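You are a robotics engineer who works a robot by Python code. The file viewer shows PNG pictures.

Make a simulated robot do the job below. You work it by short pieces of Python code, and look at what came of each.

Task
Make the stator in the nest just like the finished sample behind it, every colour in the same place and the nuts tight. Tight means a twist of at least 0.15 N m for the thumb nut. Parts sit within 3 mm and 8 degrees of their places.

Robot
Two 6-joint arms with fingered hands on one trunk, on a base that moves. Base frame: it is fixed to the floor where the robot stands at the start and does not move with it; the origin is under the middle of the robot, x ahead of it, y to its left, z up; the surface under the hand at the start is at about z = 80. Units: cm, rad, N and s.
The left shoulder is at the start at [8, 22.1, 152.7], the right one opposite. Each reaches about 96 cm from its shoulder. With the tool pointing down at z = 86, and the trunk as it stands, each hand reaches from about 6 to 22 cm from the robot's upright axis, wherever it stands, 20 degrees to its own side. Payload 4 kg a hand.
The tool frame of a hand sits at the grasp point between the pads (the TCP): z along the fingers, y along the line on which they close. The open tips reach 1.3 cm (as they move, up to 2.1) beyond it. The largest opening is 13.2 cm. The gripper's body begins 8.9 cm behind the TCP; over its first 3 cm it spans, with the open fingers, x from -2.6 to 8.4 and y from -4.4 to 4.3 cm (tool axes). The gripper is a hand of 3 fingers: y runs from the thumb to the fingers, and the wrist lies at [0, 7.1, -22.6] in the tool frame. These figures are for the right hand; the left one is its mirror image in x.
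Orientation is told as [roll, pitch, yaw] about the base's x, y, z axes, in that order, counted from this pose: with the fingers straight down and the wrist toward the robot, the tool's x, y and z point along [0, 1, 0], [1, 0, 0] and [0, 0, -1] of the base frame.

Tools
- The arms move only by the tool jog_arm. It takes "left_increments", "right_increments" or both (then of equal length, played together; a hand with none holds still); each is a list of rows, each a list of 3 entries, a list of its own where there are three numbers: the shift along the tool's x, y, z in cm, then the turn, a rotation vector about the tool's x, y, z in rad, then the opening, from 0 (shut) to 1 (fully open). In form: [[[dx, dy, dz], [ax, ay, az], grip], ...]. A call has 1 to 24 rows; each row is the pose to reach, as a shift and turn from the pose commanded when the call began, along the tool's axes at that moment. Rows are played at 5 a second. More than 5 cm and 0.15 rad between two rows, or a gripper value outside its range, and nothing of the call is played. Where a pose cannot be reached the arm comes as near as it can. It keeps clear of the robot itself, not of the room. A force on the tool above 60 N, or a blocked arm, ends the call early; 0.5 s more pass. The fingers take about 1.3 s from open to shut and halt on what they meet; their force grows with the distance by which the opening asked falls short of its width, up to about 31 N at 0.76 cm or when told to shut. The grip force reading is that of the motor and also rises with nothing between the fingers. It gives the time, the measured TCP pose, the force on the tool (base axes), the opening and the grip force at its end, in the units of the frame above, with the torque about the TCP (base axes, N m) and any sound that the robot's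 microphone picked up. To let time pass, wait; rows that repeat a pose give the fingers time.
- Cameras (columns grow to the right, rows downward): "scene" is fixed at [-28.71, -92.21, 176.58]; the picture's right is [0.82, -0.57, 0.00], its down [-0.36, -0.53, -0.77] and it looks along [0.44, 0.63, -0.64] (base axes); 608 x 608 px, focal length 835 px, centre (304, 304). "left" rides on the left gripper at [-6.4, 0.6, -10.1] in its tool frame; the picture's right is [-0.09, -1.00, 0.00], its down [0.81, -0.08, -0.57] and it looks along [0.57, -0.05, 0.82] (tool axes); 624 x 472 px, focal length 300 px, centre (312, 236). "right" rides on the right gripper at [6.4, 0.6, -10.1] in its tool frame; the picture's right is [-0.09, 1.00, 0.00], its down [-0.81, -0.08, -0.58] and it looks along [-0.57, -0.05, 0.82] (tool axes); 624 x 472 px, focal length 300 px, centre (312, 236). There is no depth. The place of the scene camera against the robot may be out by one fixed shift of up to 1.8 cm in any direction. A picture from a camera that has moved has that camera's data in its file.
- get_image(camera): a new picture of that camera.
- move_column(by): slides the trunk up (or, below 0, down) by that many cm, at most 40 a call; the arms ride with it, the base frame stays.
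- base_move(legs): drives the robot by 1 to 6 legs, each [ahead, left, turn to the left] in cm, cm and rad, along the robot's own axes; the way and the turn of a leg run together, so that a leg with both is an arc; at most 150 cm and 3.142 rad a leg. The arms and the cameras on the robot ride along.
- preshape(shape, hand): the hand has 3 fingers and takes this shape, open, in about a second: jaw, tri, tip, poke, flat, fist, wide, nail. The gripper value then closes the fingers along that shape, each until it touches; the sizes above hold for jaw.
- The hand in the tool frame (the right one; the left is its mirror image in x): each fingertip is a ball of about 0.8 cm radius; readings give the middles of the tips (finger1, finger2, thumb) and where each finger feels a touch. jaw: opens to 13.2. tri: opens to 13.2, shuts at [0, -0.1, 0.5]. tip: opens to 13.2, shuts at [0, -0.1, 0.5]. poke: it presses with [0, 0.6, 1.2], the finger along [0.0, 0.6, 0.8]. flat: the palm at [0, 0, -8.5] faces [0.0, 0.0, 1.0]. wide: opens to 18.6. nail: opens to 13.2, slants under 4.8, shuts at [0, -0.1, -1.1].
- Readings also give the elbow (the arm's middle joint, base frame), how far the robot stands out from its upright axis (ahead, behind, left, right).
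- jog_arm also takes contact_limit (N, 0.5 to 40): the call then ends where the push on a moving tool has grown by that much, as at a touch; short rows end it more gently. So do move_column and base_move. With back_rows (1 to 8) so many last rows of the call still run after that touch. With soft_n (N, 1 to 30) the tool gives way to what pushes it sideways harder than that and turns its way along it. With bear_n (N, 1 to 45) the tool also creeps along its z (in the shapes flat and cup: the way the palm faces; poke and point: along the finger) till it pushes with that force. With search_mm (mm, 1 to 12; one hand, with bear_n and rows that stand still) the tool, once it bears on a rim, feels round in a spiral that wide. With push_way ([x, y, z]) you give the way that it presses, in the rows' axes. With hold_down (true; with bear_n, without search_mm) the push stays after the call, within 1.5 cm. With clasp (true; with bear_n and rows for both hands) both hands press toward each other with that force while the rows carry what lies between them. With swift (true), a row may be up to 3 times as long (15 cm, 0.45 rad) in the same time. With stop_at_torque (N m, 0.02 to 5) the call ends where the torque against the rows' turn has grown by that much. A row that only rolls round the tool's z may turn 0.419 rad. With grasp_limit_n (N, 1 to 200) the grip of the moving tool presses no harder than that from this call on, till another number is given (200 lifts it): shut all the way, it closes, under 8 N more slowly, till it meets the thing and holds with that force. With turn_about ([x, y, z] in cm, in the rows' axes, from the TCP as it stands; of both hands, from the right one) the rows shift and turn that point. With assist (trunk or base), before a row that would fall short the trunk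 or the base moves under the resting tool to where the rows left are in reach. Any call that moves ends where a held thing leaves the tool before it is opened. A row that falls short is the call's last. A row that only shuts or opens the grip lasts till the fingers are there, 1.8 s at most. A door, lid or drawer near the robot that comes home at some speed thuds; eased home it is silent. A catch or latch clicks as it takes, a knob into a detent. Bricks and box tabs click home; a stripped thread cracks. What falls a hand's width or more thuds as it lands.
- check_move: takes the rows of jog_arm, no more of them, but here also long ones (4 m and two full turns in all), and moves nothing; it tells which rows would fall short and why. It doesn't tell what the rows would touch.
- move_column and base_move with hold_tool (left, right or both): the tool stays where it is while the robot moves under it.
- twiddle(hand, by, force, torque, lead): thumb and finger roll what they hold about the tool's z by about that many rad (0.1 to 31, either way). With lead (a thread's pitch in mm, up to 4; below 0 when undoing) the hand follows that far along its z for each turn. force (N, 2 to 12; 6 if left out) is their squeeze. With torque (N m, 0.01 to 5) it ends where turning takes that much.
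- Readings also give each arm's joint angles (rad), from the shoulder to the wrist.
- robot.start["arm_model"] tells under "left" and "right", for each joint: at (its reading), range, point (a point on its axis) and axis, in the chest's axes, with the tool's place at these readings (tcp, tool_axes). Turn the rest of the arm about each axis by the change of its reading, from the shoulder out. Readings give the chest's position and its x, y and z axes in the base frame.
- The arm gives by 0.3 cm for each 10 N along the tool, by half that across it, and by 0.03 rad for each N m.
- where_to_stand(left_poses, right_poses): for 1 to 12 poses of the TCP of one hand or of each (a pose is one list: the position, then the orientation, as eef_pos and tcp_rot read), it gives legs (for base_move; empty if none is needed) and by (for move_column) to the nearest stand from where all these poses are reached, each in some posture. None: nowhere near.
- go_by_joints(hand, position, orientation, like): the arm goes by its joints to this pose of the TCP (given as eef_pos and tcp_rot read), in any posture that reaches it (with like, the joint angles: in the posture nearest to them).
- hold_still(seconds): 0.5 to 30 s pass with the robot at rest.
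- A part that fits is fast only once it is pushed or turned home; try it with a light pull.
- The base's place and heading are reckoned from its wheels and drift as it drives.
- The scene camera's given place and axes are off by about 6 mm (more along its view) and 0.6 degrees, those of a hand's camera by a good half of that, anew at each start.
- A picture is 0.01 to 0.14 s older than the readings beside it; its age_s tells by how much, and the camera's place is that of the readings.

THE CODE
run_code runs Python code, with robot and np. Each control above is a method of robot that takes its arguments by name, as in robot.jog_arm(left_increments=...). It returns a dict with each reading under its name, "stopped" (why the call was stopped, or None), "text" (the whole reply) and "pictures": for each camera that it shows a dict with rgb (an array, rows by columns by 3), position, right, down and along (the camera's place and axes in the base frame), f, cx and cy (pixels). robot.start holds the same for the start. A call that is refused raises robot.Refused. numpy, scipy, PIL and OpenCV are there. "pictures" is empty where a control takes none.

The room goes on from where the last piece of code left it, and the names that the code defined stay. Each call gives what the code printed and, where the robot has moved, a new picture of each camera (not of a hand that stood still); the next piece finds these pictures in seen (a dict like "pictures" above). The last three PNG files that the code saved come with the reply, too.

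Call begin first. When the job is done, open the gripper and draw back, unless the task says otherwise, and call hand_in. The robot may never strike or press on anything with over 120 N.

Request:
begin()

```text
The code runs in /workdir/runs/start0.
t: 0.0
left_eef_pos: [72.8, 22.2, 103.15]
left_tcp_rot: [0.0, -0.499, 0.002]
left_wrist_force: [-0.3, -0.2, -0.5]
left_moment: [-0.02, -0.01, -0.04]
left_grip_width: 13.18
left_grip_force: 0.0
left_shape: jaw
left_fingertips: [[-1.16, 7.4, 0.53], [1.26, 7.42, 0.58], [-0.06, -7.44, 0.39]]
left_joint angles: [0.0, 0.637, 0.0, 1.096, 0.0, -1.929, 0.002]
left_elbow: [33.52, 21.85, 124.98]
right_eef_pos: [68.08, -17.71, 102.97]
right_tcp_rot: [-0.001, 0.002, 0.001]
right_wrist_force: [-0.7, 0.0, 0.4]
right_moment: [0.0, -0.02, 0.01]
right_grip_width: 13.18
right_grip_force: 0.0
right_shape: jaw
right_fingertips: [[1.19, 7.41, 0.41], [-1.19, 7.42, 0.44], [-0.02, -7.47, 0.36]]
right_joint angles: [-0.066, 1.072, 0.0, 0.246, 0.047, -2.012, 0.07]
right_elbow: [42.69, -19.85, 138.16]
trunk travel left (down, up): [-78.0, 6.0]
robot x, y, heading: [0.28, 0.17, -0.001]
stands out: [80.9, 29.0, 29.3, 29.7]
chest position: [0.69, 0.07, 152.68]
chest axes: [[1.0, 0.0, -0.004], [0.0, 1.0, -0.0001], [0.004, 0.0001, 1.0]]
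at 0 s; pictures: scene, right, left
```

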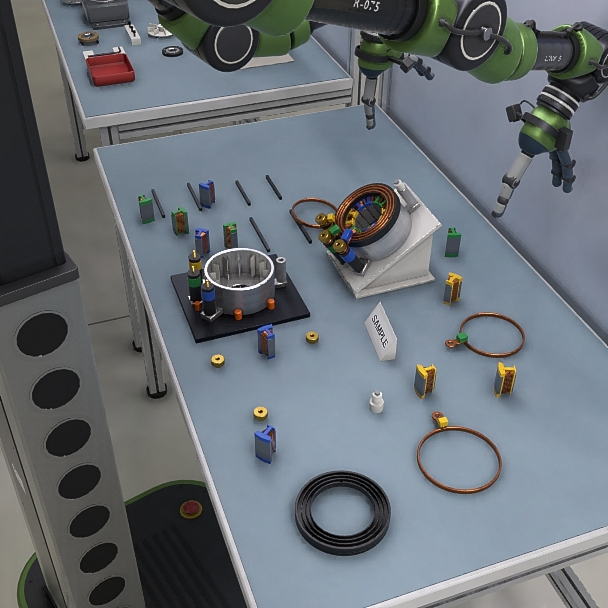

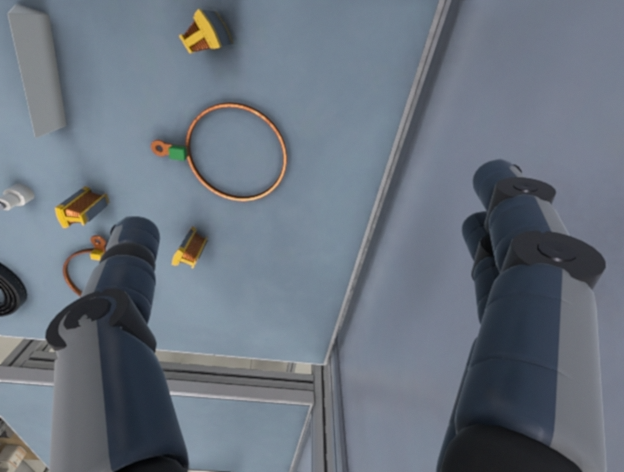

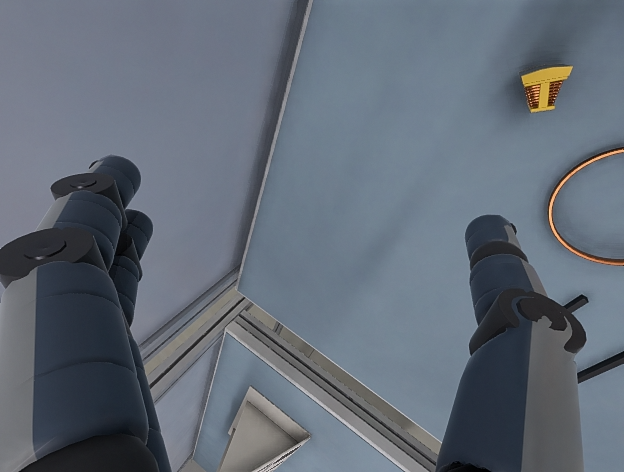

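```python
from PIL import Image
import cv2, json
print(robot.start.keys())
for k,v in robot.start.items():
    if k not in ('pictures','text'): print(k, v)
for c,p in robot.start['pictures'].items():
    print(c, {k:(v if k!='rgb' else v.shape) for k,v in p.items()})
im=Image.fromarray(robot.start['pictures']['scene']['rgb'])
im.crop((120,150,340,370)).resize((1100,1100),Image.LANCZOS).save('a.png')
im.crop((280,150,500,370)).resize((1100,1100),Image.LANCZOS).save('b.png')
im.crop((190,300,550,570)).resize((1440,1080),Image.LANCZOS).save('c.png')
print([m for m in dir(robot) if not m.startswith('_')])
```

```text
dict_keys(['stopped', 'text', 't', 'left_eef_pos', 'left_tcp_rot', 'left_wrist_force', 'left_moment', 'left_grip_width', 'left_grip_force', 'left_shape', 'left_fingertips', 'left_joint angles', 'left_elbow', 'right_eef_pos', 'right_tcp_rot', 'right_wrist_force', 'right_moment', 'right_grip_width', 'right_grip_force', 'right_shape', 'right_fingertips', 'right_joint angles', 'right_elbow', 'trunk travel left (down, up)', 'robot x, y, heading', 'stands out', 'chest position', 'chest axes', 'pictures', 'arm_model'])
stopped None
t 0.0
left_eef_pos [72.8, 22.2, 103.15]
left_tcp_rot [0.0, -0.499, 0.002]
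left_wrist_force [-0.3, -0.2, -0.5]
left_moment [-0.02, -0.01, -0.04]
left_grip_width 13.18
left_grip_force 0.0
left_shape jaw
left_fingertips [[-1.16, 7.4, 0.53], [1.26, 7.42, 0.58], [-0.06, -7.44, 0.39]]
left_joint angles [0.0, 0.637, 0.0, 1.096, 0.0, -1.929, 0.002]
left_elbow [33.52, 21.85, 124.98]
right_eef_pos [68.08, -17.71, 102.97]
right_tcp_rot [-0.001, 0.002, 0.001]
right_wrist_force [-0.7, 0.0, 0.4]
right_moment [0.0, -0.02, 0.01]
right_grip_width 13.18
right_grip_force 0.0
right_shape jaw
right_fingertips [[1.19, 7.41, 0.41], [-1.19, 7.42, 0.44], [-0.02, -7.47, 0.36]]
right_joint angles [-0.066, 1.072, 0.0, 0.246, 0.047, -2.012, 0.07]
right_elbow [42.69, -19.85, 138.16]
trunk travel left (down, up) [-78.0, 6.0]
robot x, y, heading [0.28, 0.17, -0.001]
stands out [80.9, 29.0, 29.3, 29.7]
chest position [0.69, 0.07, 152.68]
chest axes [[1.0, 0.0, -0.004], [0.0, 1.0, -0.0001], [0.004, 0.0001, 1.0]]
arm_model {'left': {'at': [0.00017, 0.63792, 0.0, 1.09624, 0.00035, -1.92911, 0.00122], 'range': [[-1.8675, 1.8675], [-1.15192, 2.16421], [0.0, 0.0], [0.03491, 2.56563], [-2.86234, 2.86234], [-2.00713, 2.00713], [-3.00197, 3.00197]], 'point': [[7.35, 22.06, 10.41], [7.39, 22.06, 0.05], [14.13, 22.07, -8.96], [32.88, 22.07, -27.72], [44.31, 22.07, -29.64], [67.24, 22.08, -25.77], [65.91, 22.07, -32.64]], 'axis': [[-0.004, -0.0001, 1.0], [0.0002, -1.0, -0.0001], [0.0, 0.0, 0.0], [0.0002, -1.0, -0.0001], [-0.9861, -0.0001, -0.1664], [0.0001, -1.0, 0.0003], [0.1899, 0.0003, 0.9818]], 'slides': [False, False, False, False, False, False, False], 'tcp': [72.01, 22.08, -48.93], 'tool_axes': [[-0.0012, 1.0, -0.0001], [0.8742, 0.0011, 0.4856], [0.4856, 0.0005, -0.8742]]}, 'right': {'at': [-0.06597, 1.07146, 0.0, 0.24574, 0.04677, -2.01167, 0.07069], 'range': [[-1.8675, 1.8675],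 [-1.15192, 2.16421], [0.0, 0.0], [0.03491, 2.56563], [-2.86234, 2.86234], [-2.00713, 2.00713], [-3.00197, 3.00197]], 'point': [[7.35, -22.1, 10.4], [7.39, -22.1, 0.04], [17.27, -21.45, -5.31], [42.11, -19.81, -14.44], [51.76, -19.18, -20.83], [74.25, -17.69, -26.57], [69.78, -17.69, -31.96]], 'axis': [[0.004, 0.0001, -1.0], [0.0659, -0.9978, 0.0001], [0.0, 0.0, 0.0], [0.0659, -0.9978, 0.0001], [0.9669, 0.0638, -0.247], [0.0543, -0.9975, -0.0452], [-0.6381, 0.0001, -0.7699]], 'slides': [False, False, False, False, False, False, False], 'tcp': [67.31, -17.69, -49.17], 'tool_axes': [[0.0, 1.0, 0.0001], [1.0, 0.0, 0.0061], [0.0061, 0.0001, -1.0]]}}
scene {'position': array([-28.71, -92.21, 176.58]), 'right': array([ 0.8213, -0.5705,  0.    ]), 'down': array([-0.3647, -0.525 , -0.769 ]), 'along': array([ 0.4387,  0.6316, -0.6392]), 'f': 835.2, 'cx': 304.0, 'cy': 304.0, 'age_s': 0.05, 'rgb': (608, 608, 3)}
right {'position': array([ 68.93, -11.06, 113.2 ]), 'right': array([ 0.9957, -0.0927, -0.0022]), 'down': array([-0.0746, -0.8146,  0.5752]), 'along': array([-0.055 , -0.5725, -0.818 ]), 'f': 300.5, 'cx': 312.0, 'cy': 236.0, 'age_s': 0.046, 'rgb': (472, 624, 3)}
left {'position': array([ 68.52,  15.62, 112.36]), 'right': array([-0.8735, -0.0944, -0.4775]), 'down': array([-0.3433,  0.815 ,  0.4668]), 'along': array([ 0.3452,  0.5717, -0.7443]), 'f': 300.5, 'cx': 312.0, 'cy': 236.0, 'age_s': 0.031, 'rgb': (472, 624, 3)}
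['Refused', 'start']
at 0 s; pictures: a.png, b.png, c.png
```

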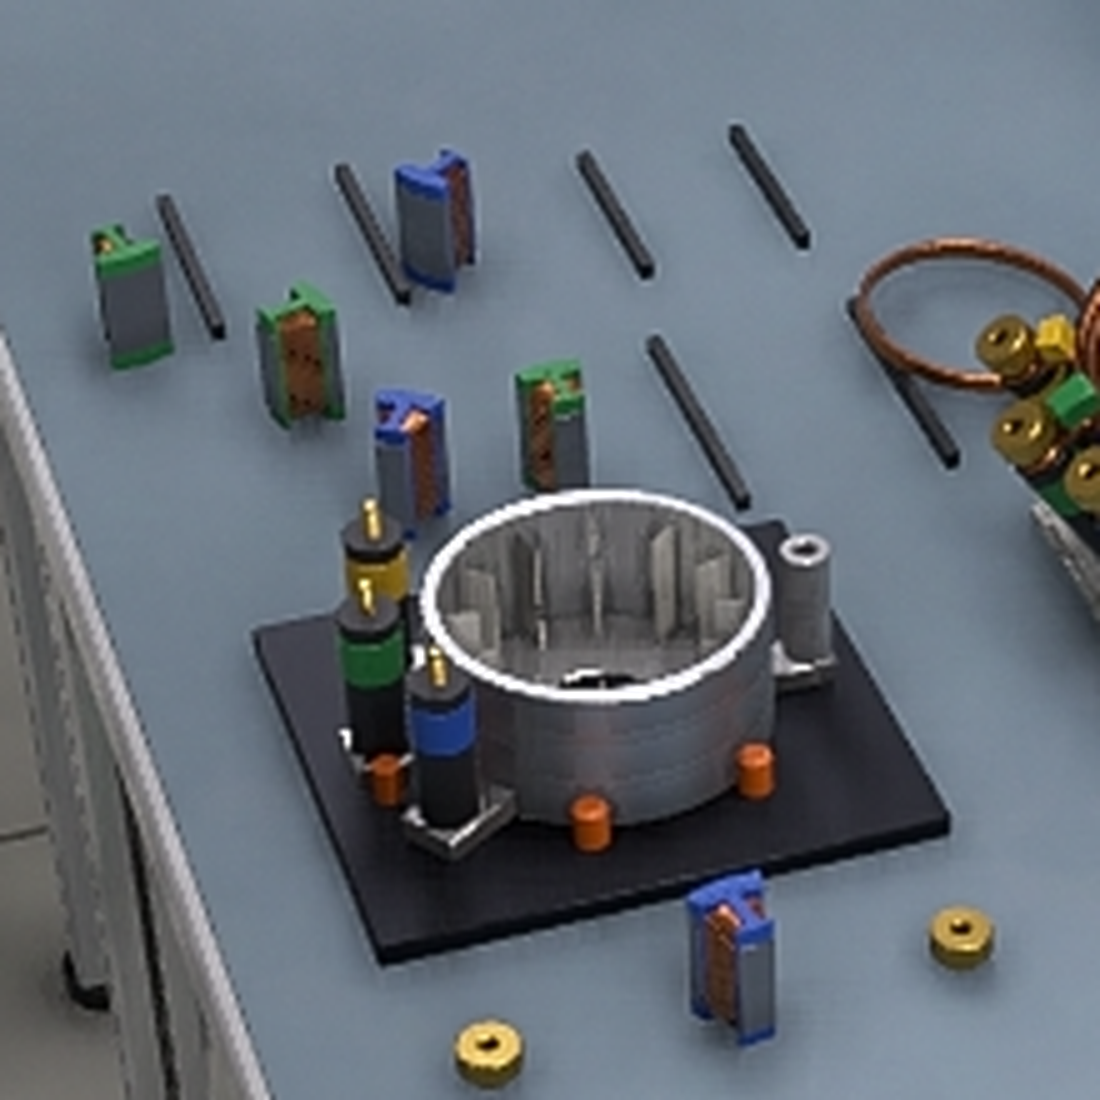

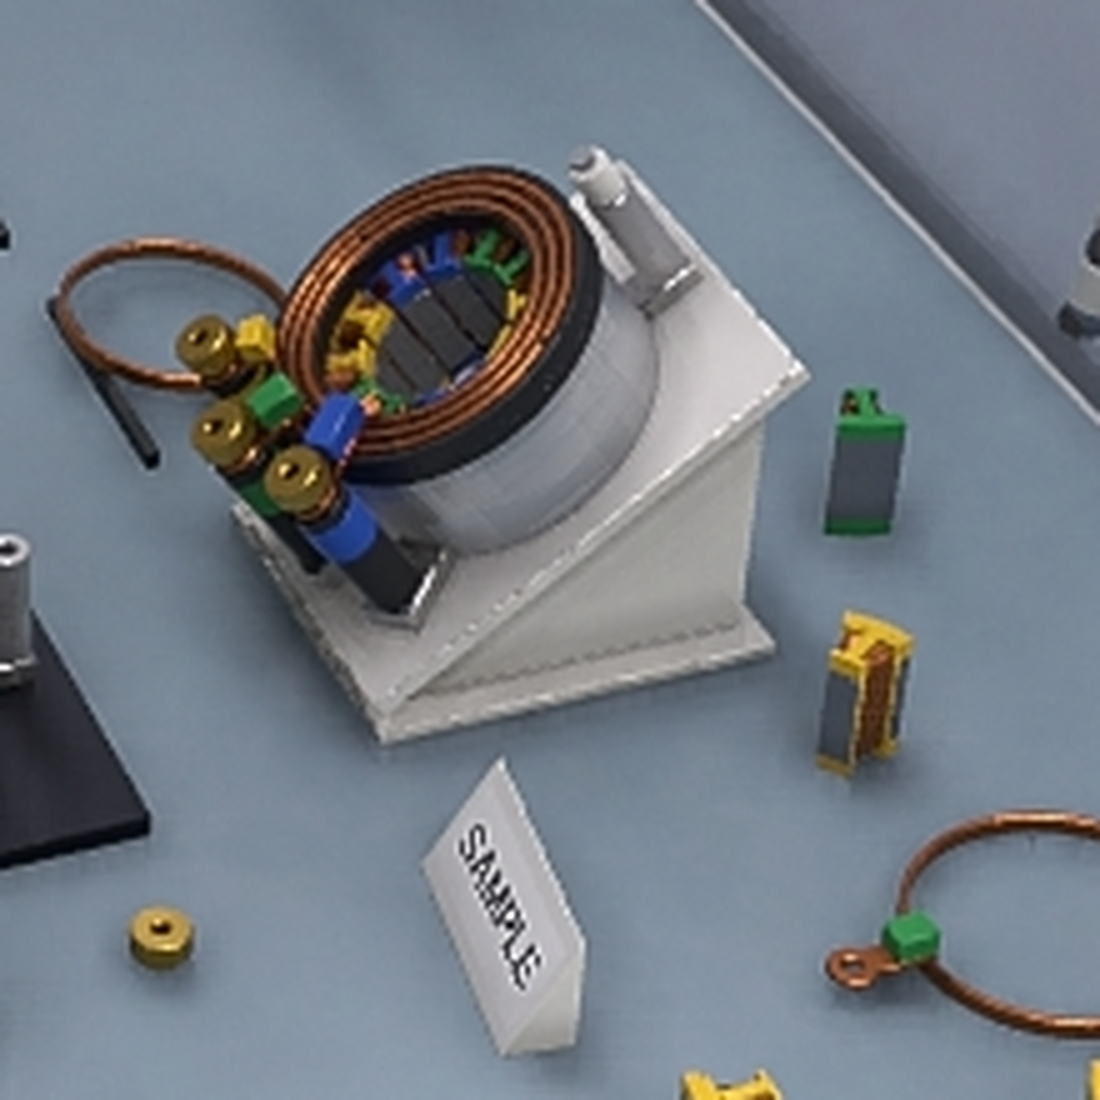

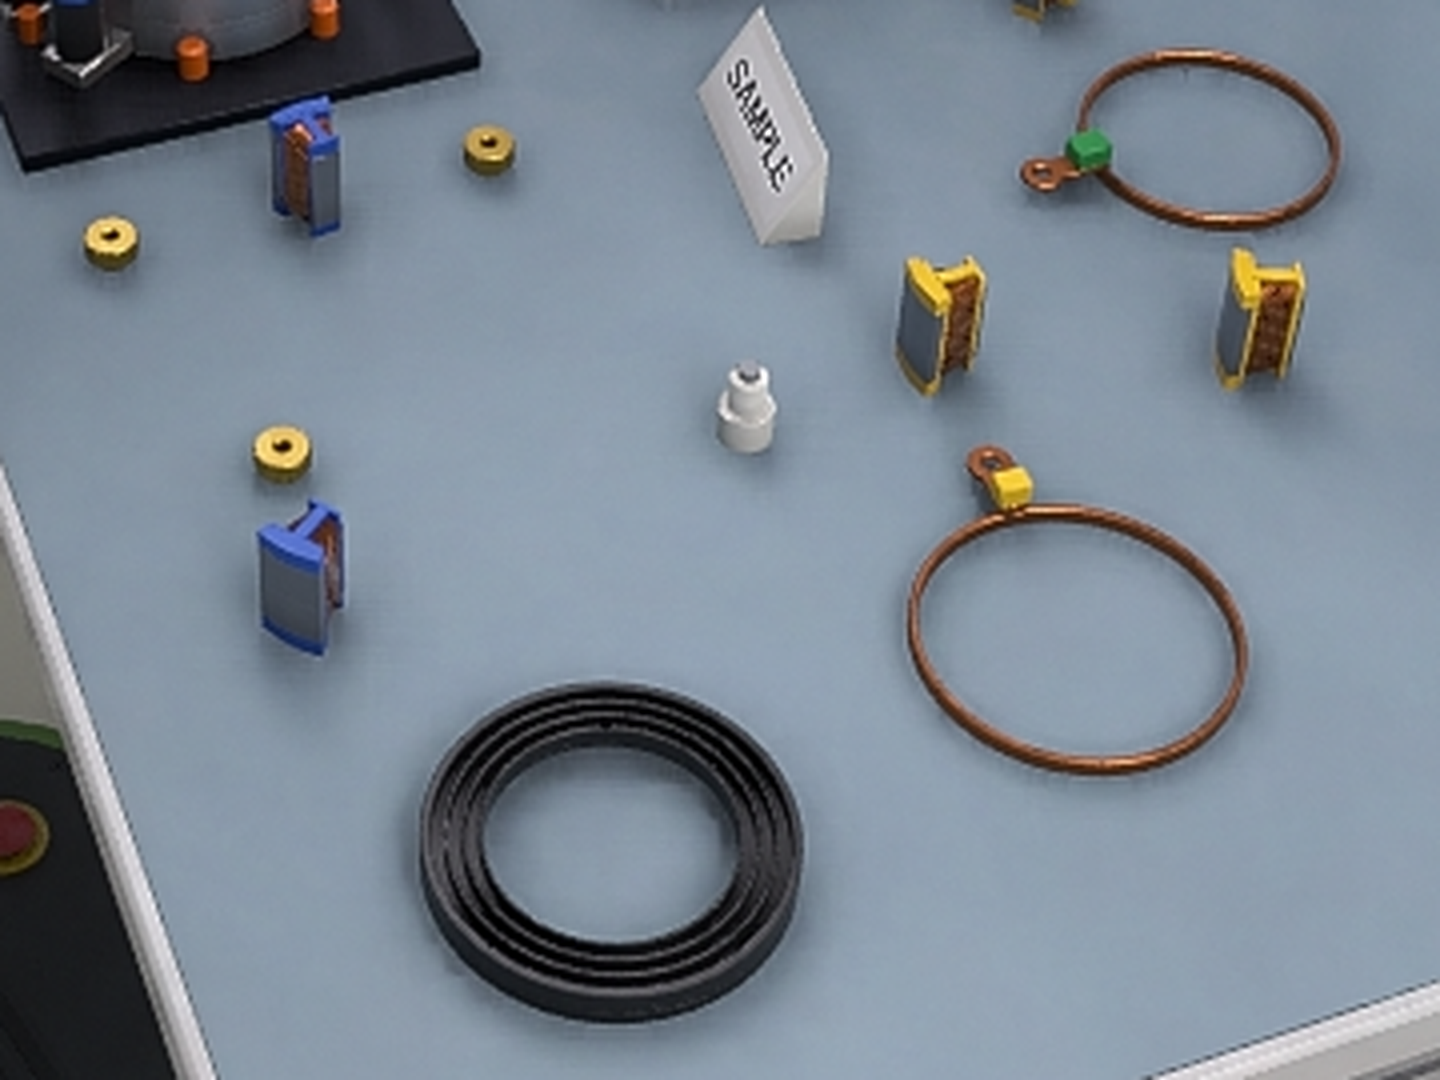

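```python
import time
from scipy.spatial.transform import Rotation as Rot
np.set_printoptions(precision=3, suppress=True, linewidth=150)
R0=np.array([[0,1,0],[1,0,0],[0,0,-1.]]).T
def rpy2R(rpy): return Rot.from_euler('xyz',rpy).as_matrix()@R0
def R2rpy(R): return Rot.from_matrix(R@R0.T).as_euler('xyz')
def ray(p,u,v):
    d=np.array(p['along'])+np.array(p['right'])*(u-p['cx'])/p['f']+np.array(p['down'])*(v-p['cy'])/p['f']
    return np.array(p['position'],float), d/np.linalg.norm(d)
def onz(p,u,v,z):
    o,d=ray(p,u,v); return o+d*(z-o[2])/d[2]
def proj(p,X):
    X=np.asarray(X,float)-p['position']
    z=X@p['along']
    return np.stack([p['cx']+p['f']*(X@p['right'])/z, p['cy']+p['f']*(X@p['down'])/z],-1)
S0=robot.start['pictures']['scene']
pts={'housing top(z85)':(239.5,269,85),'nest c1':(171,276,80.5),'nest c2':(196,340,80.5),'nest c3':(310,313,80.5),
'g1':(147,222,80),'g2':(181,233,80),'g3':(231,250,80),'g4':(452,255,80),'b1':(208,206,80),'b2':(203,255,80),'b3':(267,356,80),'b4':(265,460,80),
'y1':(452,302,80),'y2':(425,394,80),'y3':(505,394,80),'nut1':(218,361,80.5),'nut2':(312,337,80.5),'nut3':(261,413,80.5),'plug':(376,410,80),
'carrier':(343,512,81),'ringY':(459,459,80.3),'ringG':(492,335,80.3),'ringB':(315,213,80.3),'sample':(368,212,92),
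'rod1a':(152,190,80),'rod1b':(164,217,80),'rod2a':(188,184,80),'rod2b':(201,210,80),'rod3a':(236,181,80),'rod3b':(249,205,80),'rod4a':(267,176,80),'rod4b':(281,198,80),'rod5a':(250,218,80),'rod5b':(268,250,80),'rod6a':(290,210,80),'rod6b':(310,242,80),
'tablec1':(95,150,80),'tablec2':(378,106,80),'tablee':(258,606,80),'tablee2':(606,528,80)}
for k,(u,v,z) in pts.items(): print(k,onz(S0,u,v,z))
```

```text
housing top(z85) [30.217 13.052 85.   ]
nest c1 [21.434 23.704 80.5  ]
nest c2 [16.558  5.356 80.5  ]
nest c3 [36.681  0.065 80.5  ]
g1 [26.137 43.209 80.   ]
g2 [29.988 35.746 80.   ]
g3 [35.268 25.002 80.   ]
g4 [69.748 -0.959 80.   ]
b1 [39.391 41.282 80.   ]
b2 [29.941 26.692 80.   ]
b3 [24.65 -4.47 80.  ]
b4 [ 12.278 -23.099  80.   ]
y1 [ 59.953 -11.631  80.   ]
y2 [ 40.627 -26.352  80.   ]
y3 [ 51.149 -33.661  80.   ]
nut1 [17.024 -1.293 80.5  ]
nut2 [33.301 -5.341 80.5  ]
nut3 [ 16.607 -15.241  80.5  ]
plug [ 32.009 -24.6    80.   ]
carrier [ 15.728 -37.648  81.   ]
ringY [ 35.743 -39.473  80.3  ]
ringG [ 59.249 -22.467  80.3  ]
ringB [56.101 25.89  80.3  ]
sample [53.935  6.285 92.   ]
rod1a [32.577 53.696 80.   ]
rod1b [29.853 42.861 80.   ]
rod2a [40.162 51.418 80.   ]
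rod2b [37.429 40.788 80.   ]
rod3a [49.432 46.498 80.   ]
rod3b [46.687 36.681 80.   ]
rod4a [56.174 44.382 80.   ]
rod4b [53.741 35.102 80.   ]
rod5a [44.266 32.399 80.   ]
rod5b [41.23  20.861 80.   ]
rod6a [52.723 30.164 80.   ]
rod6b [49.546 18.366 80.   ]
tablec1 [29.623 76.942 80.   ]
tablec2 [97.682 56.924 80.   ]
tablee [ -1.166 -42.387  80.   ]
tablee2 [ 44.157 -59.709  80.   ]
at 0 s; pictures: none, as the robot has not moved
```

```python
def tri(obs):
    A=np.zeros((3,3));b=np.zeros(3)
    for p,u,v in obs:
        o,d=ray(p,u,v);M=np.eye(3)-np.outer(d,d);A+=M;b+=M@o
    X=np.linalg.solve(A,b)
    res=[np.linalg.norm(np.cross(X-ray(p,u,v)[0],ray(p,u,v)[1])) for p,u,v in obs]
    return X,np.array(res)
Rr=robot.start['pictures']['right'];Ll=robot.start['pictures']['left']
print(tri([(S0,451,343),(Rr,160,149)]))
print(tri([(S0,462,337),(Rr,177,153)]))
print(tri([(S0,437,416),(Rr,98,242)]))
print(tri([(S0,377,393),(Rr,2,203)]))
print(onz(Rr,325,365,80),onz(Rr,440,0,80),onz(Rr,0,335,80))
print(onz(Ll,237,288,80),onz(Ll,300,0,80),onz(Ll,440,460,80), onz(Ll,545,90,82))
Image.fromarray(Ll['rgb']).crop((464,40,624,400)).resize((640,1440),Image.LANCZOS).save('a.png')
Image.fromarray(Rr['rgb']).crop((0,0,320,320)).resize((1280,1280),Image.LANCZOS).save('b.png')
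```

```text
(array([ 51.389, -20.529,  81.075]), array([0.004, 0.004]))
(array([ 53.402, -20.942,  81.717]), array([0.019, 0.019]))
(array([ 38.317, -31.815,  81.101]), array([0.123, 0.123]))
(array([ 32.326, -24.222,  83.273]), array([0.042, 0.042]))
[ 66.375 -64.897  80.   ] [ 80.105 -10.335  80.   ] [  9.902 -50.538  80.   ]
[98.47  59.391 80.   ] [87.776 13.705 80.   ] [53.262 77.078 80.   ] [64.779 17.941 82.   ]
at 0 s; pictures: a.png, b.png
```

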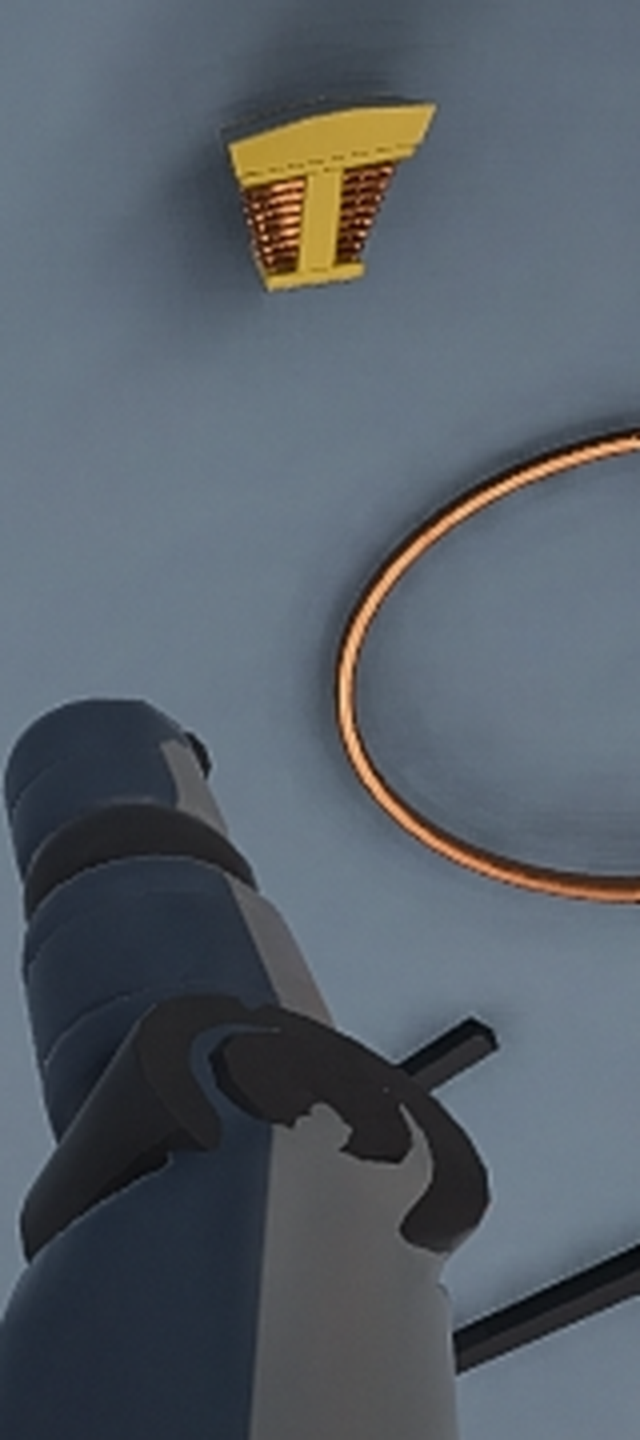

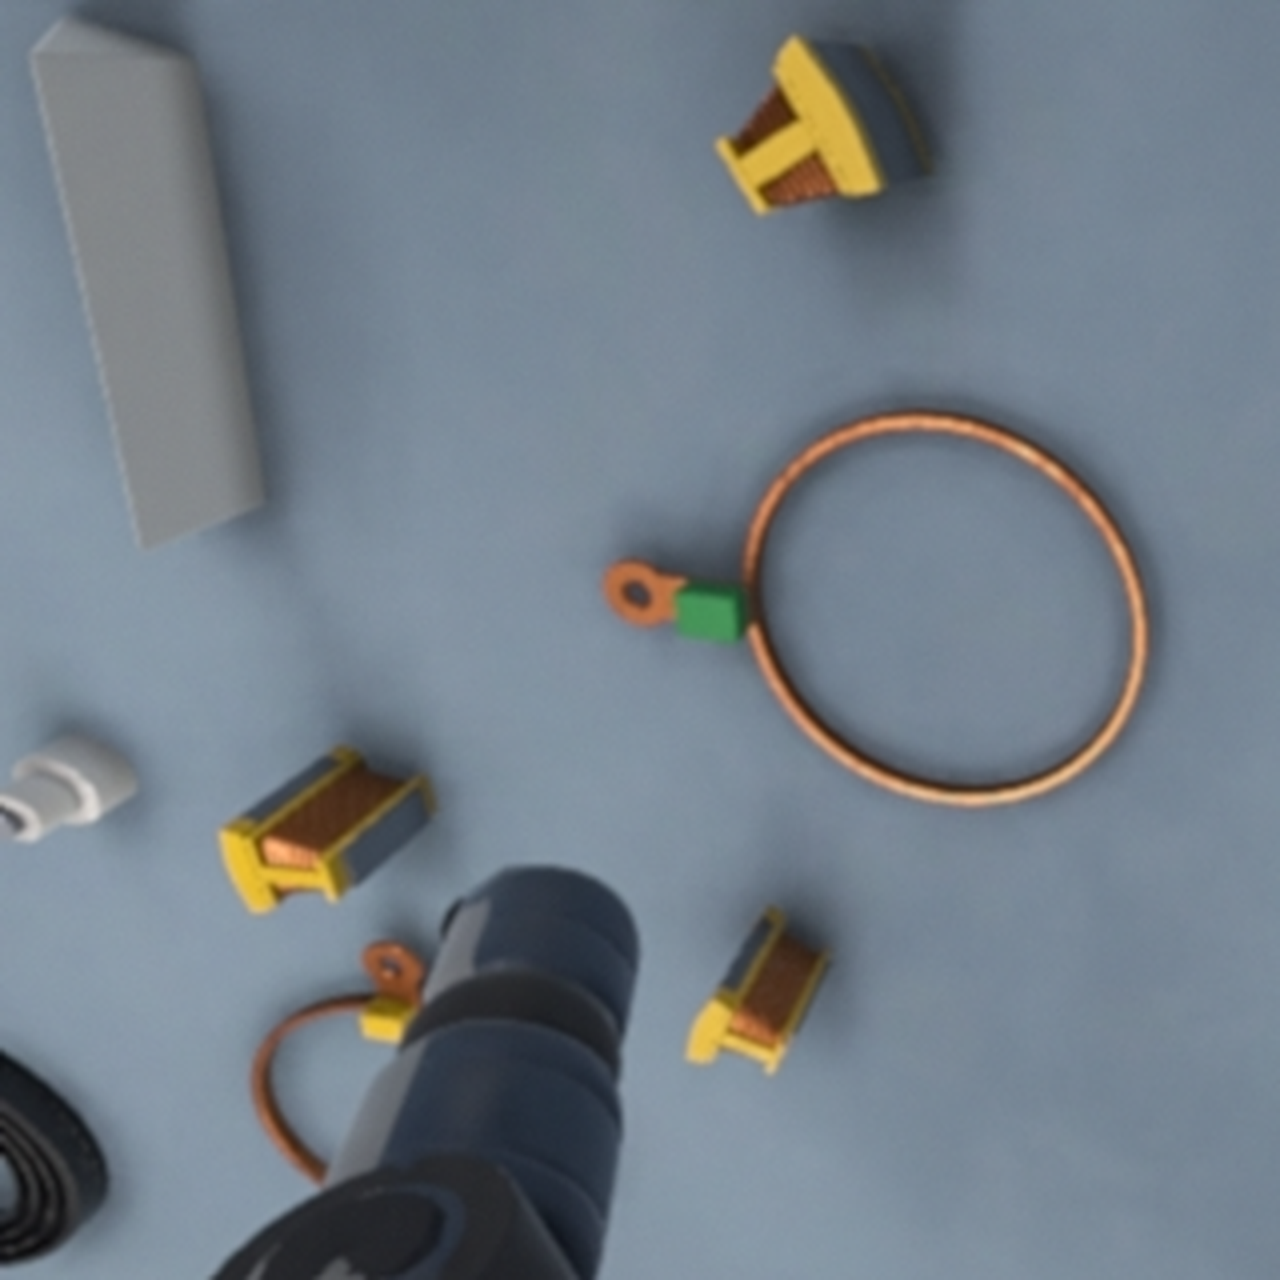

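```python
AM=robot.start['arm_model']
IDX=[0,1,3,4,5,6]
def rodr(a,t):
    a=a/np.linalg.norm(a);K=np.array([[0,-a[2],a[1]],[a[2],0,-a[0]],[-a[1],a[0],0]])
    return np.eye(3)+np.sin(t)*K+(1-np.cos(t))*K@K
class Arm:
    def __init__(s,h):
        m=AM[h];s.at=np.array(m['at'])[IDX];s.rng=np.array(m['range'])[IDX];s.pt=np.array(m['point'])[IDX];s.ax=np.array(m['axis'])[IDX]
        s.ax/=np.linalg.norm(s.ax,axis=1)[:,None]
        s.tcp=np.array(m['tcp']);s.R=Rot.from_matrix(np.array(m['tool_axes']).T).as_matrix()
    def fk(s,q,full=False):
        R=np.eye(3);t=np.zeros(3);P=[];A=[]
        for i in range(6):
            P.append(R@s.pt[i]+t);A.append(R@s.ax[i])
            Ri=rodr(s.ax[i],q[i]-s.at[i]);ti=s.pt[i]-Ri@s.pt[i]
            t=R@ti+t;R=R@Ri
        p=R@s.tcp+t;Rt=R@s.R
        return (p,Rt,np.array(P),np.array(A)) if full else (p,Rt)
    def ik(s,p,R,q0,it=60,clip=True):
        q=np.array(q0,float)
        for k in range(it):
            pp,RR,P,A=s.fk(q,True)
            e=np.r_[(p-pp)/30,Rot.from_matrix(R@RR.T).as_rotvec()]
            if np.linalg.norm(e)<2e-4: return q,True
            J=np.vstack([np.cross(A,pp-P).T/30,A.T])
            dq=J.T@np.linalg.solve(J@J.T+1e-4*np.eye(6),e)
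            m=np.abs(dq).max()
            if m>0.4:dq*=0.4/m
            q=q+dq
            if clip:q=np.clip(q,s.rng[:,0],s.rng[:,1])
        return q,False
ARM={h:Arm(h) for h in('left','right')}
a=ARM['right']
p,R,P,A=a.fk(a.at,True)
print(p,R); print('tool-frame joints',(P-p)@R, A@R)
p,R,P,A=ARM['left'].fk(ARM['left'].at,True);print('tool-frame joints',(P-p)@R, A@R)
def sols(h,p,R):
    a=ARM[h];out=[]
    # wrist centre
    p0,Rr_,P,A=a.fk(a.at,True)
    sh=a.pt[0]
    w=p+R@np.array([0,7.1,-22.6])
    az=np.arctan2(w[1]-sh[1],w[0]-sh[0])*(1 if h=='left' else -1)
    for q4,q5,q6 in[(0,-1,0),(2,-1,0),(-2,-1,0),(0,-1,2.5),(0,-1,-2.5),(0,1,0),(2,1,0),(-2,1,0),(0,1,2.5),(0,1,-2.5)]:
        q,ok=a.ik(p,R,[az,0.8,1.2,q4,q5,q6],40,clip=False)
        if ok:
            q=(q+np.pi)%(2*np.pi)-np.pi
            if np.all(q>=a.rng[:,0]) and np.all(q<=a.rng[:,1]) and not any(np.abs(q-o).max()<0.05 for o in out): out.append(q)
    return out
t0=time.time()
for dz in(-50,-40,-30):
  for x in(30,45,60):
    s=''
    for yaw in range(-180,180,30):
        so=sols('right',np.array([x,0,dz-10.]),rpy2R([0,0,np.radians(yaw)]))
        s+=' %4d:%d'%(yaw,len(so))
    print(dz-10,x,s)
print(time.time()-t0)
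```

```text
[ 67.31 -17.69 -49.17] [[-0.     1.     0.006]
 [ 1.    -0.     0.   ]
 [ 0.     0.006 -1.   ]]
tool-frame joints [[ -4.404 -59.596 -59.935]
 [ -4.405 -59.619 -49.575]
 [ -2.117 -24.988 -34.883]
 [ -1.487 -15.377 -28.434]
 [  0.002   7.078 -22.557]
 [  0.002   2.575 -17.195]] [[ 0.    -0.002  1.   ]
 [-0.998  0.066  0.   ]
 [-0.998  0.066  0.   ]
 [ 0.064  0.965  0.253]
 [-0.998  0.054  0.045]
 [ 0.    -0.643  0.766]]
tool-frame joints [[  0.052 -27.71  -83.273]
 [  0.053 -32.706 -74.197]
 [  0.035 -23.907 -37.543]
 [  0.021 -14.848 -30.314]
 [  0.003   7.076 -22.562]
 [ -0.004   2.578 -17.203]] [[-0.     0.482 -0.876]
 [-1.    -0.001 -0.   ]
 [-1.    -0.001 -0.   ]
 [ 0.001 -0.943 -0.333]
 [-1.    -0.001 -0.001]
 [-0.     0.643 -0.766]]
-60 30  -180:2 -150:1 -120:1  -90:2  -60:2  -30:2    0:0   30:0   60:0   90:0  120:2  150:2
-60 45  -180:2 -150:0 -120:2  -90:2  -60:2  -30:2    0:0   30:0   60:0   90:0  120:2  150:2
-60 60  -180:2 -150:1 -120:2  -90:2  -60:2  -30:3    0:0   30:0   60:0   90:2  120:2  150:2
-50 30  -180:2 -150:1 -120:1  -90:2  -60:2  -30:0    0:0   30:0   60:0   90:0  120:0  150:2
-50 45  -180:2 -150:0 -120:2  -90:2  -60:2  -30:0    0:0   30:0   60:0   90:0  120:2  150:2
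-50 60  -180:2 -150:1 -120:2  -90:2  -60:2  -30:0    0:0   30:0   60:0   90:2  120:2  150:2
-40 30  -180:2 -150:1 -120:1  -90:2  -60:0  -30:0    0:0   30:0   60:0   90:0  120:0  150:0
-40 45  -180:2 -150:0 -120:2  -90:2  -60:0  -30:0    0:0   30:0   60:0   90:0  120:0  150:2
-40 60  -180:2 -150:0 -120:2  -90:2  -60:0  -30:0    0:0   30:0   60:0   90:0  120:2  150:2
2.2520666122436523
at 0 s; pictures: none, as the robot has not moved
```

```python
ST=dict(robot.start)
LOG=[]
def upd(r):
    for k,v in r.items():
        if k!='pictures': ST[k]=v
    LOG.append({k:v for k,v in r.items() if k!='pictures'})
    return r
def pose(h): return np.array(ST[h+'_eef_pos'],float), rpy2R(ST[h+'_tcp_rot'])
def qnow(h): return np.array(ST[h+'_joint angles'])[IDX]
def chest(): return np.array(ST['chest position'],float), np.array(ST['chest axes'],float).T
GRIP={'left':1.0,'right':1.0}
def interp(p0,R0_,p1,R1,dp=4.0,da=0.13):
    rv=Rot.from_matrix(R0_.T@R1).as_rotvec()
    n=int(max(1,np.ceil(np.linalg.norm(p1-p0)/dp),np.ceil(np.linalg.norm(rv)/da)))
    return [(p0+(p1-p0)*k/n,R0_@Rot.from_rotvec(rv*k/n).as_matrix()) for k in range(1,n+1)]
def mkpath(h,wps,dp=4.0,da=0.13,start=None):
    p,R=pose(h) if start is None else start;out=[]
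    for p1,R1 in wps:
        p1=np.array(p1,float);out+=interp(p,R,p1,R1,dp,da);p,R=p1,R1
    return out
def simpath(h,path,q=None,dzc=0,verbose=False):
    a=ARM[h];q=qnow(h) if q is None else q;c,C=chest();c=c+[0,0,dzc];qs=[]
    for i,(p,R) in enumerate(path):
        q2,ok=a.ik(C.T@(p-c),C.T@R,q,30)
        if verbose: print(i,ok,q2,p)
        if not ok or np.abs(q2-q).max()>0.9: return False,i,qs
        q=q2;qs.append(q)
    return True,len(path),qs
def rows_of(h,path,g):
    p0,R=pose(h)
    return [[list(map(float,R.T@(p-p0))),list(map(float,Rot.from_matrix(R.T@Ri).as_rotvec())),float(g)] for p,Ri in path]
def brief(h,r=None):
    print(h,'t',ST['t'],'pos',ST[h+'_eef_pos'],'rpy',np.round(np.degrees(ST[h+'_tcp_rot']),1),'F',ST[h+'_wrist_force'],'M',ST[h+'_moment'],'w',ST[h+'_grip_width'],'gf',ST[h+'_grip_force'],'stop',ST['stopped'])
def Ryaw(y,pitch=0,roll=0): return rpy2R(np.radians([roll,pitch,y]))
path=mkpath('left',[((55,20,106),Ryaw(-20,-20)),((44.3,9,102),Ryaw(-104))])
print(simpath('left',path,dzc=5,verbose=True)[:2])
r=robot.check_move(left_increments=rows_of('left',path,1)); print(r['text'])
```

```text
0 True [-0.004  0.551  1.111 -0.02  -1.89  -0.068] [ 69.24  21.76 103.72]
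1 True [-0.01   0.461  1.277 -0.043 -1.993 -0.14 ] [ 65.68  21.32 104.29]
2 False [-0.017  0.38   1.423 -0.069 -2.007 -0.216] [ 62.12  20.88 104.86]
(False, 2)
left hand would fall short: row 1, 2, 3, 4, 5, 6, 7, 8, 9, 10, 11, 12, 13, 14, 15, 16, 17 (row 1: joint 5 at its end (1 is at the shoulder); short by 0.7 cm and 0.017 rad; the last pose is in reach with the trunk moved by 5.0 cm; with assist the robot looks for a place from which the rows are in reach)
left fingertips at the last pose, as now bent (base frame): [[41.2, 2.0, 101.6], [43.5, 1.4, 101.6], [46.0, 16.2, 101.7]]
at 0 s; pictures: scene
```

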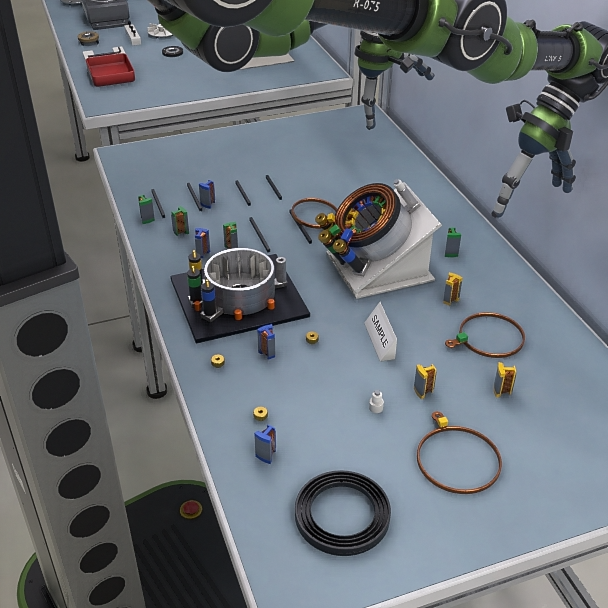

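```python
def wrap(a): return (a+np.pi)%(2*np.pi)-np.pi
def pk1(w,u,v):
    u=u-w*(w@u);v=v-w*(w@v);return np.arctan2(w@np.cross(u,v),u@v)
def aik(h,p,R,lim=True):
    """p,R in chest frame -> list of q"""
    a=ARM[h];W0=a.pt[4];wl=a.R.T@(W0-a.tcp);W=p+R@wl;S=a.pt[1];E=a.pt[2]
    out=[]
    t1=pk1(a.ax[0],W0-S,W-S)
    R1=rodr(a.ax[0],t1);Wd=R1.T@(W-S)
    L1=np.linalg.norm(E-S);L2=np.linalg.norm(W0-E);d=np.linalg.norm(Wd)
    c=(d*d-L1*L1-L2*L2)/(2*L1*L2)
    if abs(c)>1: return out
    b0=pk1(a.ax[2],E-S,W0-E)
    t3=np.arccos(c)-b0
    R3=rodr(a.ax[2],t3);W3=E+R3@(W0-E)
    t2=pk1(a.ax[1],W3-S,Wd)
    Ra=R1@rodr(a.ax[1],t2)@R3
    Rw=Ra.T@R@a.R.T
    w4,w5,w6=a.ax[3:]
    v=Rw@w6
    c45=w4@w5
    al=(c45*(w5@w6)-w4@v)/(c45**2-1);be=(c45*(w4@v)-w5@w6)/(c45**2-1)
    cr=np.cross(w4,w5);g2=(1-al*al-be*be-2*al*be*c45)/(cr@cr)
    g=np.sqrt(max(g2,0))
    for s in(1,-1):
        z=al*w4+be*w5+s*g*cr
        t5=pk1(w5,w6,z);t4=pk1(w4,z,v)
        R6=(rodr(w4,t4)@rodr(w5,t5)).T@Rw
        t6=pk1(w6,w5,R6@w5)
        q=wrap(a.at+[t1,t2,t3,t4,t5,t6])
        if not lim or (np.all(q>=a.rng[:,0]) and np.all(q<=a.rng[:,1])): out.append(q)
    return out
def wik(h,p,R,cz=None,lim=True):
    c,C=chest()
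    if cz is not None: c=np.array([c[0],c[1],cz])
    return aik(h,C.T@(np.array(p,float)-c),C.T@R,lim)
print(wik('right',*pose('right'),lim=False),qnow('right'));print(wik('left',*pose('left'),lim=False),qnow('left'))
def yawmap(h,p,cz,pitch=0,roll=0):
    s=['','']
    for y in range(-180,180,5):
        so=wik(h,p,Ryaw(y,pitch,roll),cz)
        s[0]+='n' if any(q[4]<0 for q in so) else '.'
        s[1]+='p' if any(q[4]>0 for q in so) else '.'
    return s
hdr=''.join('%-6d'%y for y in range(-180,180,30))
for h in('left','right'):
  for cz in(158.5,152.7,145):
    print(h,cz);print(' '*8+hdr)
    for z in(84,90,96,104):
        s=yawmap(h,(30,13,z),cz);print('%6d '%z,s[0]);print(' '*7,s[1])
```

```text
[] [-0.066  1.072  0.246  0.047 -2.012  0.07 ]
[array([ 0.001,  0.651,  1.065,  0.   , -1.915,  0.001]), array([ 0.001,  0.651,  1.065, -3.141,  1.915, -3.14 ])] [ 0.     0.637  1.096  0.    -1.929  0.002]
left 158.5
        -180  -150  -120  -90   -60   -30   0     30    60    90    120   150   
    84  nnnnnnnnnnnnnnnnnnnnnnnnnnnnnnnnnnnnnnnnnnnnnnnnnnnnnnnnnnnnnnnnnnn..nnn
        pppppppppppppppppppppppppp............pppppppppppppppppppppppppppp....pp
    90  nnnnnnnnnnnnnnnnnnnnnnn..................nnnnnnnnnnnnnnnnnnnnnnnnnn..nnn
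        ppppppppppppppppppppppp..................ppppppppppppppppppppppppp....pp
    96  nnnnnnnnnnnnnnnnnnn..........................nnnnnnnnnnnnnnnnnnnnnn..nnn
        ppppppppppppppppppp..........................pppppppppppppppppppp......p
   104  nnnnnnnnnnnnnnn..................................nnnnnnnnnnnnnnnnnn..nnn
        ppppppppppppppp..................................pppppppppppppppp......p
left 152.7
        -180  -150  -120  -90   -60   -30   0     30    60    90    120   150   
    84  nnnnnnnnnnnnnnnnnnnnnnn.................nnnnnnnnnnnnnnnnnnnnnnnnnnn..nnn
        ppppppppppppppppppppppp.................pppppppppppppppppppppppppp....pp
    90  nnnnnnnnnnnnnnnnnnn..........................nnnnnnnnnnnnnnnnnnnnnn..nnn
        ppppppppppppppppppp..........................pppppppppppppppppppp......p
    96  nnnnnnnnnnnnnnnn................................nnnnnnnnnnnnnnnnnnn..nnn
        pppppppppppppppp................................ppppppppppppppppp......p
   104  nnnnnnnnnnnnn......................................nnnnnnnnnnnnnnnn..nnn
        ppppppppppppp......................................pppppppppppppp......p
left 145
        -180  -150  -120  -90   -60   -30   0     30    60    90    120   150   
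    84  nnnnnnnnnnnnnnnnnn............................nnnnnnnnnnnnnnnnnnnnn..nnn
        pppppppppppppppppp............................ppppppppppppppppppp......p
    90  nnnnnnnnnnnnnnn..................................nnnnnnnnnnnnnnnnnn..nnn
        ppppppppppppppp..................................pppppppppppppppp......p
    96  nnnnnnnnnnnnn......................................nnnnnnnnnnnnnnnn..nnn
        ppppppppppppp......................................pppppppppppppp......p
   104  .......nn..............................................n................
        .......pp..............................................p................
right 158.5
        -180  -150  -120  -90   -60   -30   0     30    60    90    120   150   
    84  nnnnnnnnnnn..nnnnnnnnnnnnnnnnnnnnnnnnnnnnnnnnnnnnnnnnnnnnnnnnnnnnnnnnnnn
        pppppppppp....pppppppppppppppppppppppppppp............pppppppppppppppppp
    90  nnnnnnnnnnn..nnnnnnnnnnnnnnnnnnnnnnnnnnnnnnn........nnnnnnnnnnnnnnnnnnnn
        ppppppppp......pppppppppppppppppppppppppppp..........ppppppppppppppppppp
    96  nnnnnnnnnnn..nnnnnnnnnnnnnnnnnnnnnnnn......................nnnnnnnnnnnnn
        ppppppppp.......ppppppppppppppppppppp......................ppppppppppppp
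   104  nnnnnnnnnnn..nnnnnnnnnnnnnnnnnnnn..............................nnnnnnnnn
        pppppppp........ppppppppppppppppp..............................ppppppppp
right 152.7
        -180  -150  -120  -90   -60   -30   0     30    60    90    120   150   
    84  nnnnnnnnnnn..nnnnnnnnnnnnnnnnnnnnnnnnnnnnnnnn......nnnnnnnnnnnnnnnnnnnnn
        ppppppppp......pppppppppppppppppppppppppppp...........pppppppppppppppppp
    90  nnnnnnnnnnn..nnnnnnnnnnnnnnnnnnnnnnnn......................nnnnnnnnnnnnn
        ppppppppp.......ppppppppppppppppppppp......................ppppppppppppp
    96  nnnnnnnnnnn..nnnnnnnnnnnnnnnnnnnnn............................nnnnnnnnnn
        pppppppp........pppppppppppppppppp............................pppppppppp
   104  nnnnnnnnnnn...nnnnnnnnnnnnnnnn....................................nnnnnn
        pppppppp........pppppppppppppp....................................pppppp
right 145
        -180  -150  -120  -90   -60   -30   0     30    60    90    120   150   
    84  nnnnnnnnnnn..nnnnnnnnnnnnnnnnnnnnnnn........................nnnnnnnnnnnn
        ppppppppp.......pppppppppppppppppppp........................pppppppppppp
    90  nnnnnnnnnnn..nnnnnnnnnnnnnnnnnnnn..............................nnnnnnnnn
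        pppppppp........ppppppppppppppppp..............................ppppppppp
    96  nnnnnnnnnnn...nnnnnnnnnnnnnnnn....................................nnnnnn
        pppppppp........pppppppppppppp....................................pppppp
   104  nnnnnnnnnn....nnnnnnnnnnnnn..........................................nnn
        pppppppp........ppppppppppp..........................................ppp
at 0 s; pictures: none, as the robot has not moved
```

```python
TA=np.radians(-14.5);EU=np.array([np.cos(TA),np.sin(TA),0]);EV=np.array([-np.sin(TA),np.cos(TA),0])
WALLU=np.array([80.1,-10.3,0])@EU
print(WALLU,np.array([66.4,-64.9,0])@EU,np.array([98,57,0])@EU)
def wfk(h,q,full=False):
    c,C=chest();r=ARM[h].fk(q,True)
    p=c+C@r[0];R=C@r[1]
    return (p,R,c+r[2]@C.T) if full else (p,R)
def spheres(h,q,w=13.2):
    p,R,P=wfk(h,q,True);sx=1 if h=='right' else -1
    o=w/2+0.8
    L=[((1.2,o,.5),.9),((-1.2,o,.5),.9),((0,-o,.5),.9),((0,max(o,4)*.8+.5,-4),2.3),((0,-max(o,4)*.8-.5,-4),1.8),((0,0,-11),5),((6.4*sx,.6,-11),2.8),((0,2.6,-17),5)]
    S=[(p+R@np.array(c),r) for c,r in L]
    for t in np.linspace(0,1,5): S.append((P[4]*(1-t)+P[2]*t,6.5))
    return S
def boxd(c,cen,hu,hv,z1):
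    d=c-np.array([cen[0],cen[1],0]);e=np.array([abs(d@EU)-hu,abs(d@EV)-hv,c[2]-z1])
    return np.linalg.norm(np.maximum(e,0))+min(e.max(),0)
def clear(h,q,w=13.2):
    m={'table':1e9,'wall':1e9,'sample':1e9,'nest':1e9}
    for c,r in spheres(h,q,w):
        m['table']=min(m['table'],c[2]-r-80);m['wall']=min(m['wall'],WALLU-c@EU-r)
        m['sample']=min(m['sample'],boxd(c,(55,6.5),10,9,97.5)-r);m['nest']=min(m['nest'],boxd(c,(29,13),9.5,7,89)-r)
    return m
def pick_n(h,p,R,cz=None):
    so=[q for q in wik(h,p,R,cz) if q[4]<0]
    return so[0] if so else None
def jpath(h,qs,q0=None):
    """joint-linear path through qs -> list of poses"""
    q=qnow(h) if q0 is None else q0;out=[];Q=[]
    for q1 in qs:
        n=1
        while True:
            ps=[wfk(h,q+(q1-q)*k/n) for k in range(n+1)]
            ok=all(np.linalg.norm(a[0]-b[0])<4.2 and Rot.from_matrix(a[1].T@b[1]).magnitude()<0.13 for a,b in zip(ps,ps[1:])) and np.abs(q1-q).max()/n<0.2
            if ok:break
            n+=1
        out+=ps[1:];Q+=[q+(q1-q)*k/n for k in range(1,n+1)];q=q1
    return out,Q
def pathclear(h,Q,w=13.2):
    cs=[clear(h,q,w) for q in Q]
    return {k:round(min(c[k] for c in cs),1) for k in cs[0]}
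r=upd(robot.move_column(by=5.8));print(r['text'])
q1=pick_n('left',(44.3,9,102),Ryaw(-104.5));print(q1)
for z in(98,100,102,104):
    print(z,yawmap('left',(44.3,9,z),None)[0])
```

```text
80.12754003604718 80.5346655842396 80.60680852595141
t: 1.4
left_eef_pos: [72.86, 22.17, 108.96]
left_tcp_rot: [0.001, -0.498, 0.002]
left_wrist_force: [-0.3, -0.5, -1.0]
left_moment: [0.01, -0.03, 0.02]
left_grip_width: 13.18
left_grip_force: 0.1
left_shape: jaw
left_fingertips: [[-1.16, 7.4, 0.53], [1.26, 7.42, 0.58], [-0.06, -7.44, 0.39]]
left_joint angles: [0.0, 0.637, 0.0, 1.1, 0.0, -1.934, 0.002]
left_elbow: [33.66, 22.14, 130.33]
right_eef_pos: [68.19, -17.72, 108.76]
right_tcp_rot: [-0.001, 0.004, 0.001]
right_wrist_force: [0.4, 0.1, 0.2]
right_moment: [0.01, 0.0, 0.04]
right_grip_width: 13.18
right_grip_force: 0.0
right_shape: jaw
right_fingertips: [[1.19, 7.41, 0.41], [-1.19, 7.42, 0.44], [-0.02, -7.47, 0.36]]
right_joint angles: [-0.066, 1.073, 0.0, 0.244, 0.047, -2.014, 0.072]
right_elbow: [42.55, -20.02, 143.45]
trunk travel left (down, up): [-83.8, 0.2]
robot x, y, heading: [0.28, 0.17, -0.001]
stands out: [81.0, 29.0, 29.3, 29.7]
chest position: [0.66, 0.09, 158.25]
chest axes: [[1.0, 0.0, -0.0043], [0.0, 1.0, -0.0001], [0.0043, 0.0001, 1.0]]
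[-0.526  0.05   1.736 -0.716 -1.909 -1.502]
98 nnnnnnnnnnnnnnnnnnnn..........................nnnnnnnnnnnnnnnnnnnnn...nn
100 nnnnnnnnnnnnnnnnnn.............................nnnnnnnnnnnnnnnnnnnn...nn
102 nnnnnnnnnnnnnnnnnn.............................nnnnnnnnnnnnnnnnnnnn...nn
104 nnnnnnnnnnnnnnnnn...............................nnnnnnnnnnnnnnnnnnn...nn
at 1 s; pictures: scene, right, left
```

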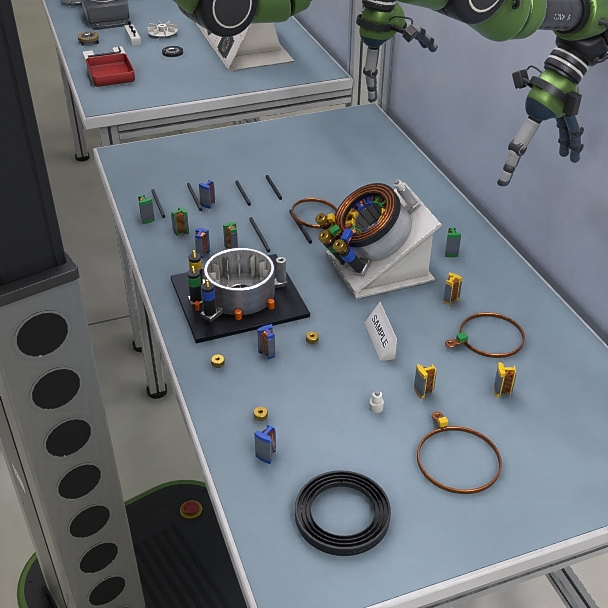

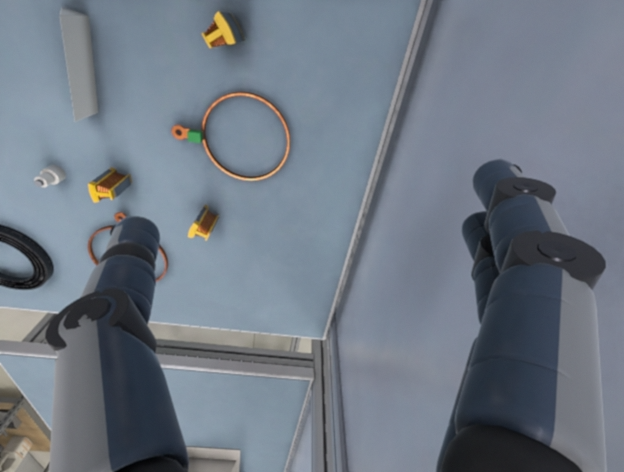

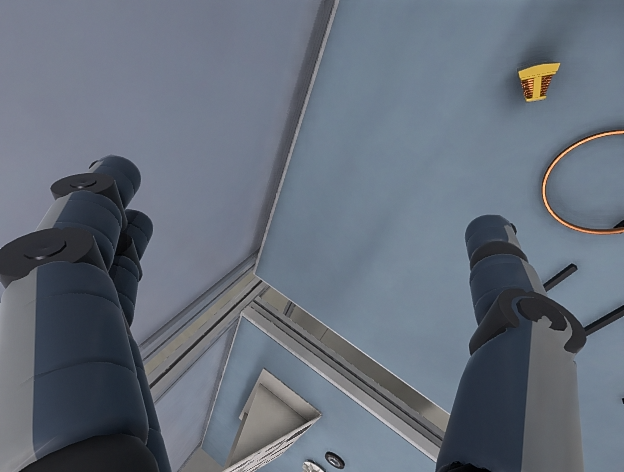

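```python
def play(h,path,g=None,quiet=True,**kw):
    if g is not None: GRIP[h]=g
    i=0;r=None
    while i<len(path):
        ch=path[i:i+24]
        r=upd(getattr(robot,'jog_arm')(**{h+'_increments':rows_of(h,ch,GRIP[h])},**kw))
        if r['stopped']:
            print('STOPPED',r['stopped']);break
        if 'short' in r['text']: print('SHORT:',[l for l in r['text'].split('\n') if 'short' in l])
        i+=24
    return r
path,Q=jpath('left',[q1]);print(len(path),pathclear('left',Q))
print(np.array([p for p,R in path]))
print(robot.check_move(left_increments=rows_of('left',path[:24],1))['text'])
```

```text
15 {'table': np.float64(19.4), 'wall': np.float64(8.4), 'sample': np.float64(1.9), 'nest': np.float64(12.6)}
[[ 71.306  20.17  108.229]
 [ 70.05   18.263 107.415]
 [ 68.623  16.468 106.633]
 [ 67.038  14.808 105.886]
 [ 65.308  13.301 105.179]
 [ 63.45   11.964 104.518]
 [ 61.483  10.812 103.91 ]
 [ 59.427   9.856 103.363]
 [ 57.302   9.105 102.885]
 [ 55.129   8.565 102.485]
 [ 52.931   8.238 102.174]
 [ 50.73    8.123 101.96 ]
 [ 48.545   8.215 101.853]
 [ 46.397   8.509 101.863]
 [ 44.304   8.993 101.998]]
every row is in reach
left fingertips at the last pose, as now bent (base frame): [[41.1, 2.1, 101.6], [43.4, 1.5, 101.6], [46.0, 16.2, 101.7]]
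at 1 s; pictures: scene
```

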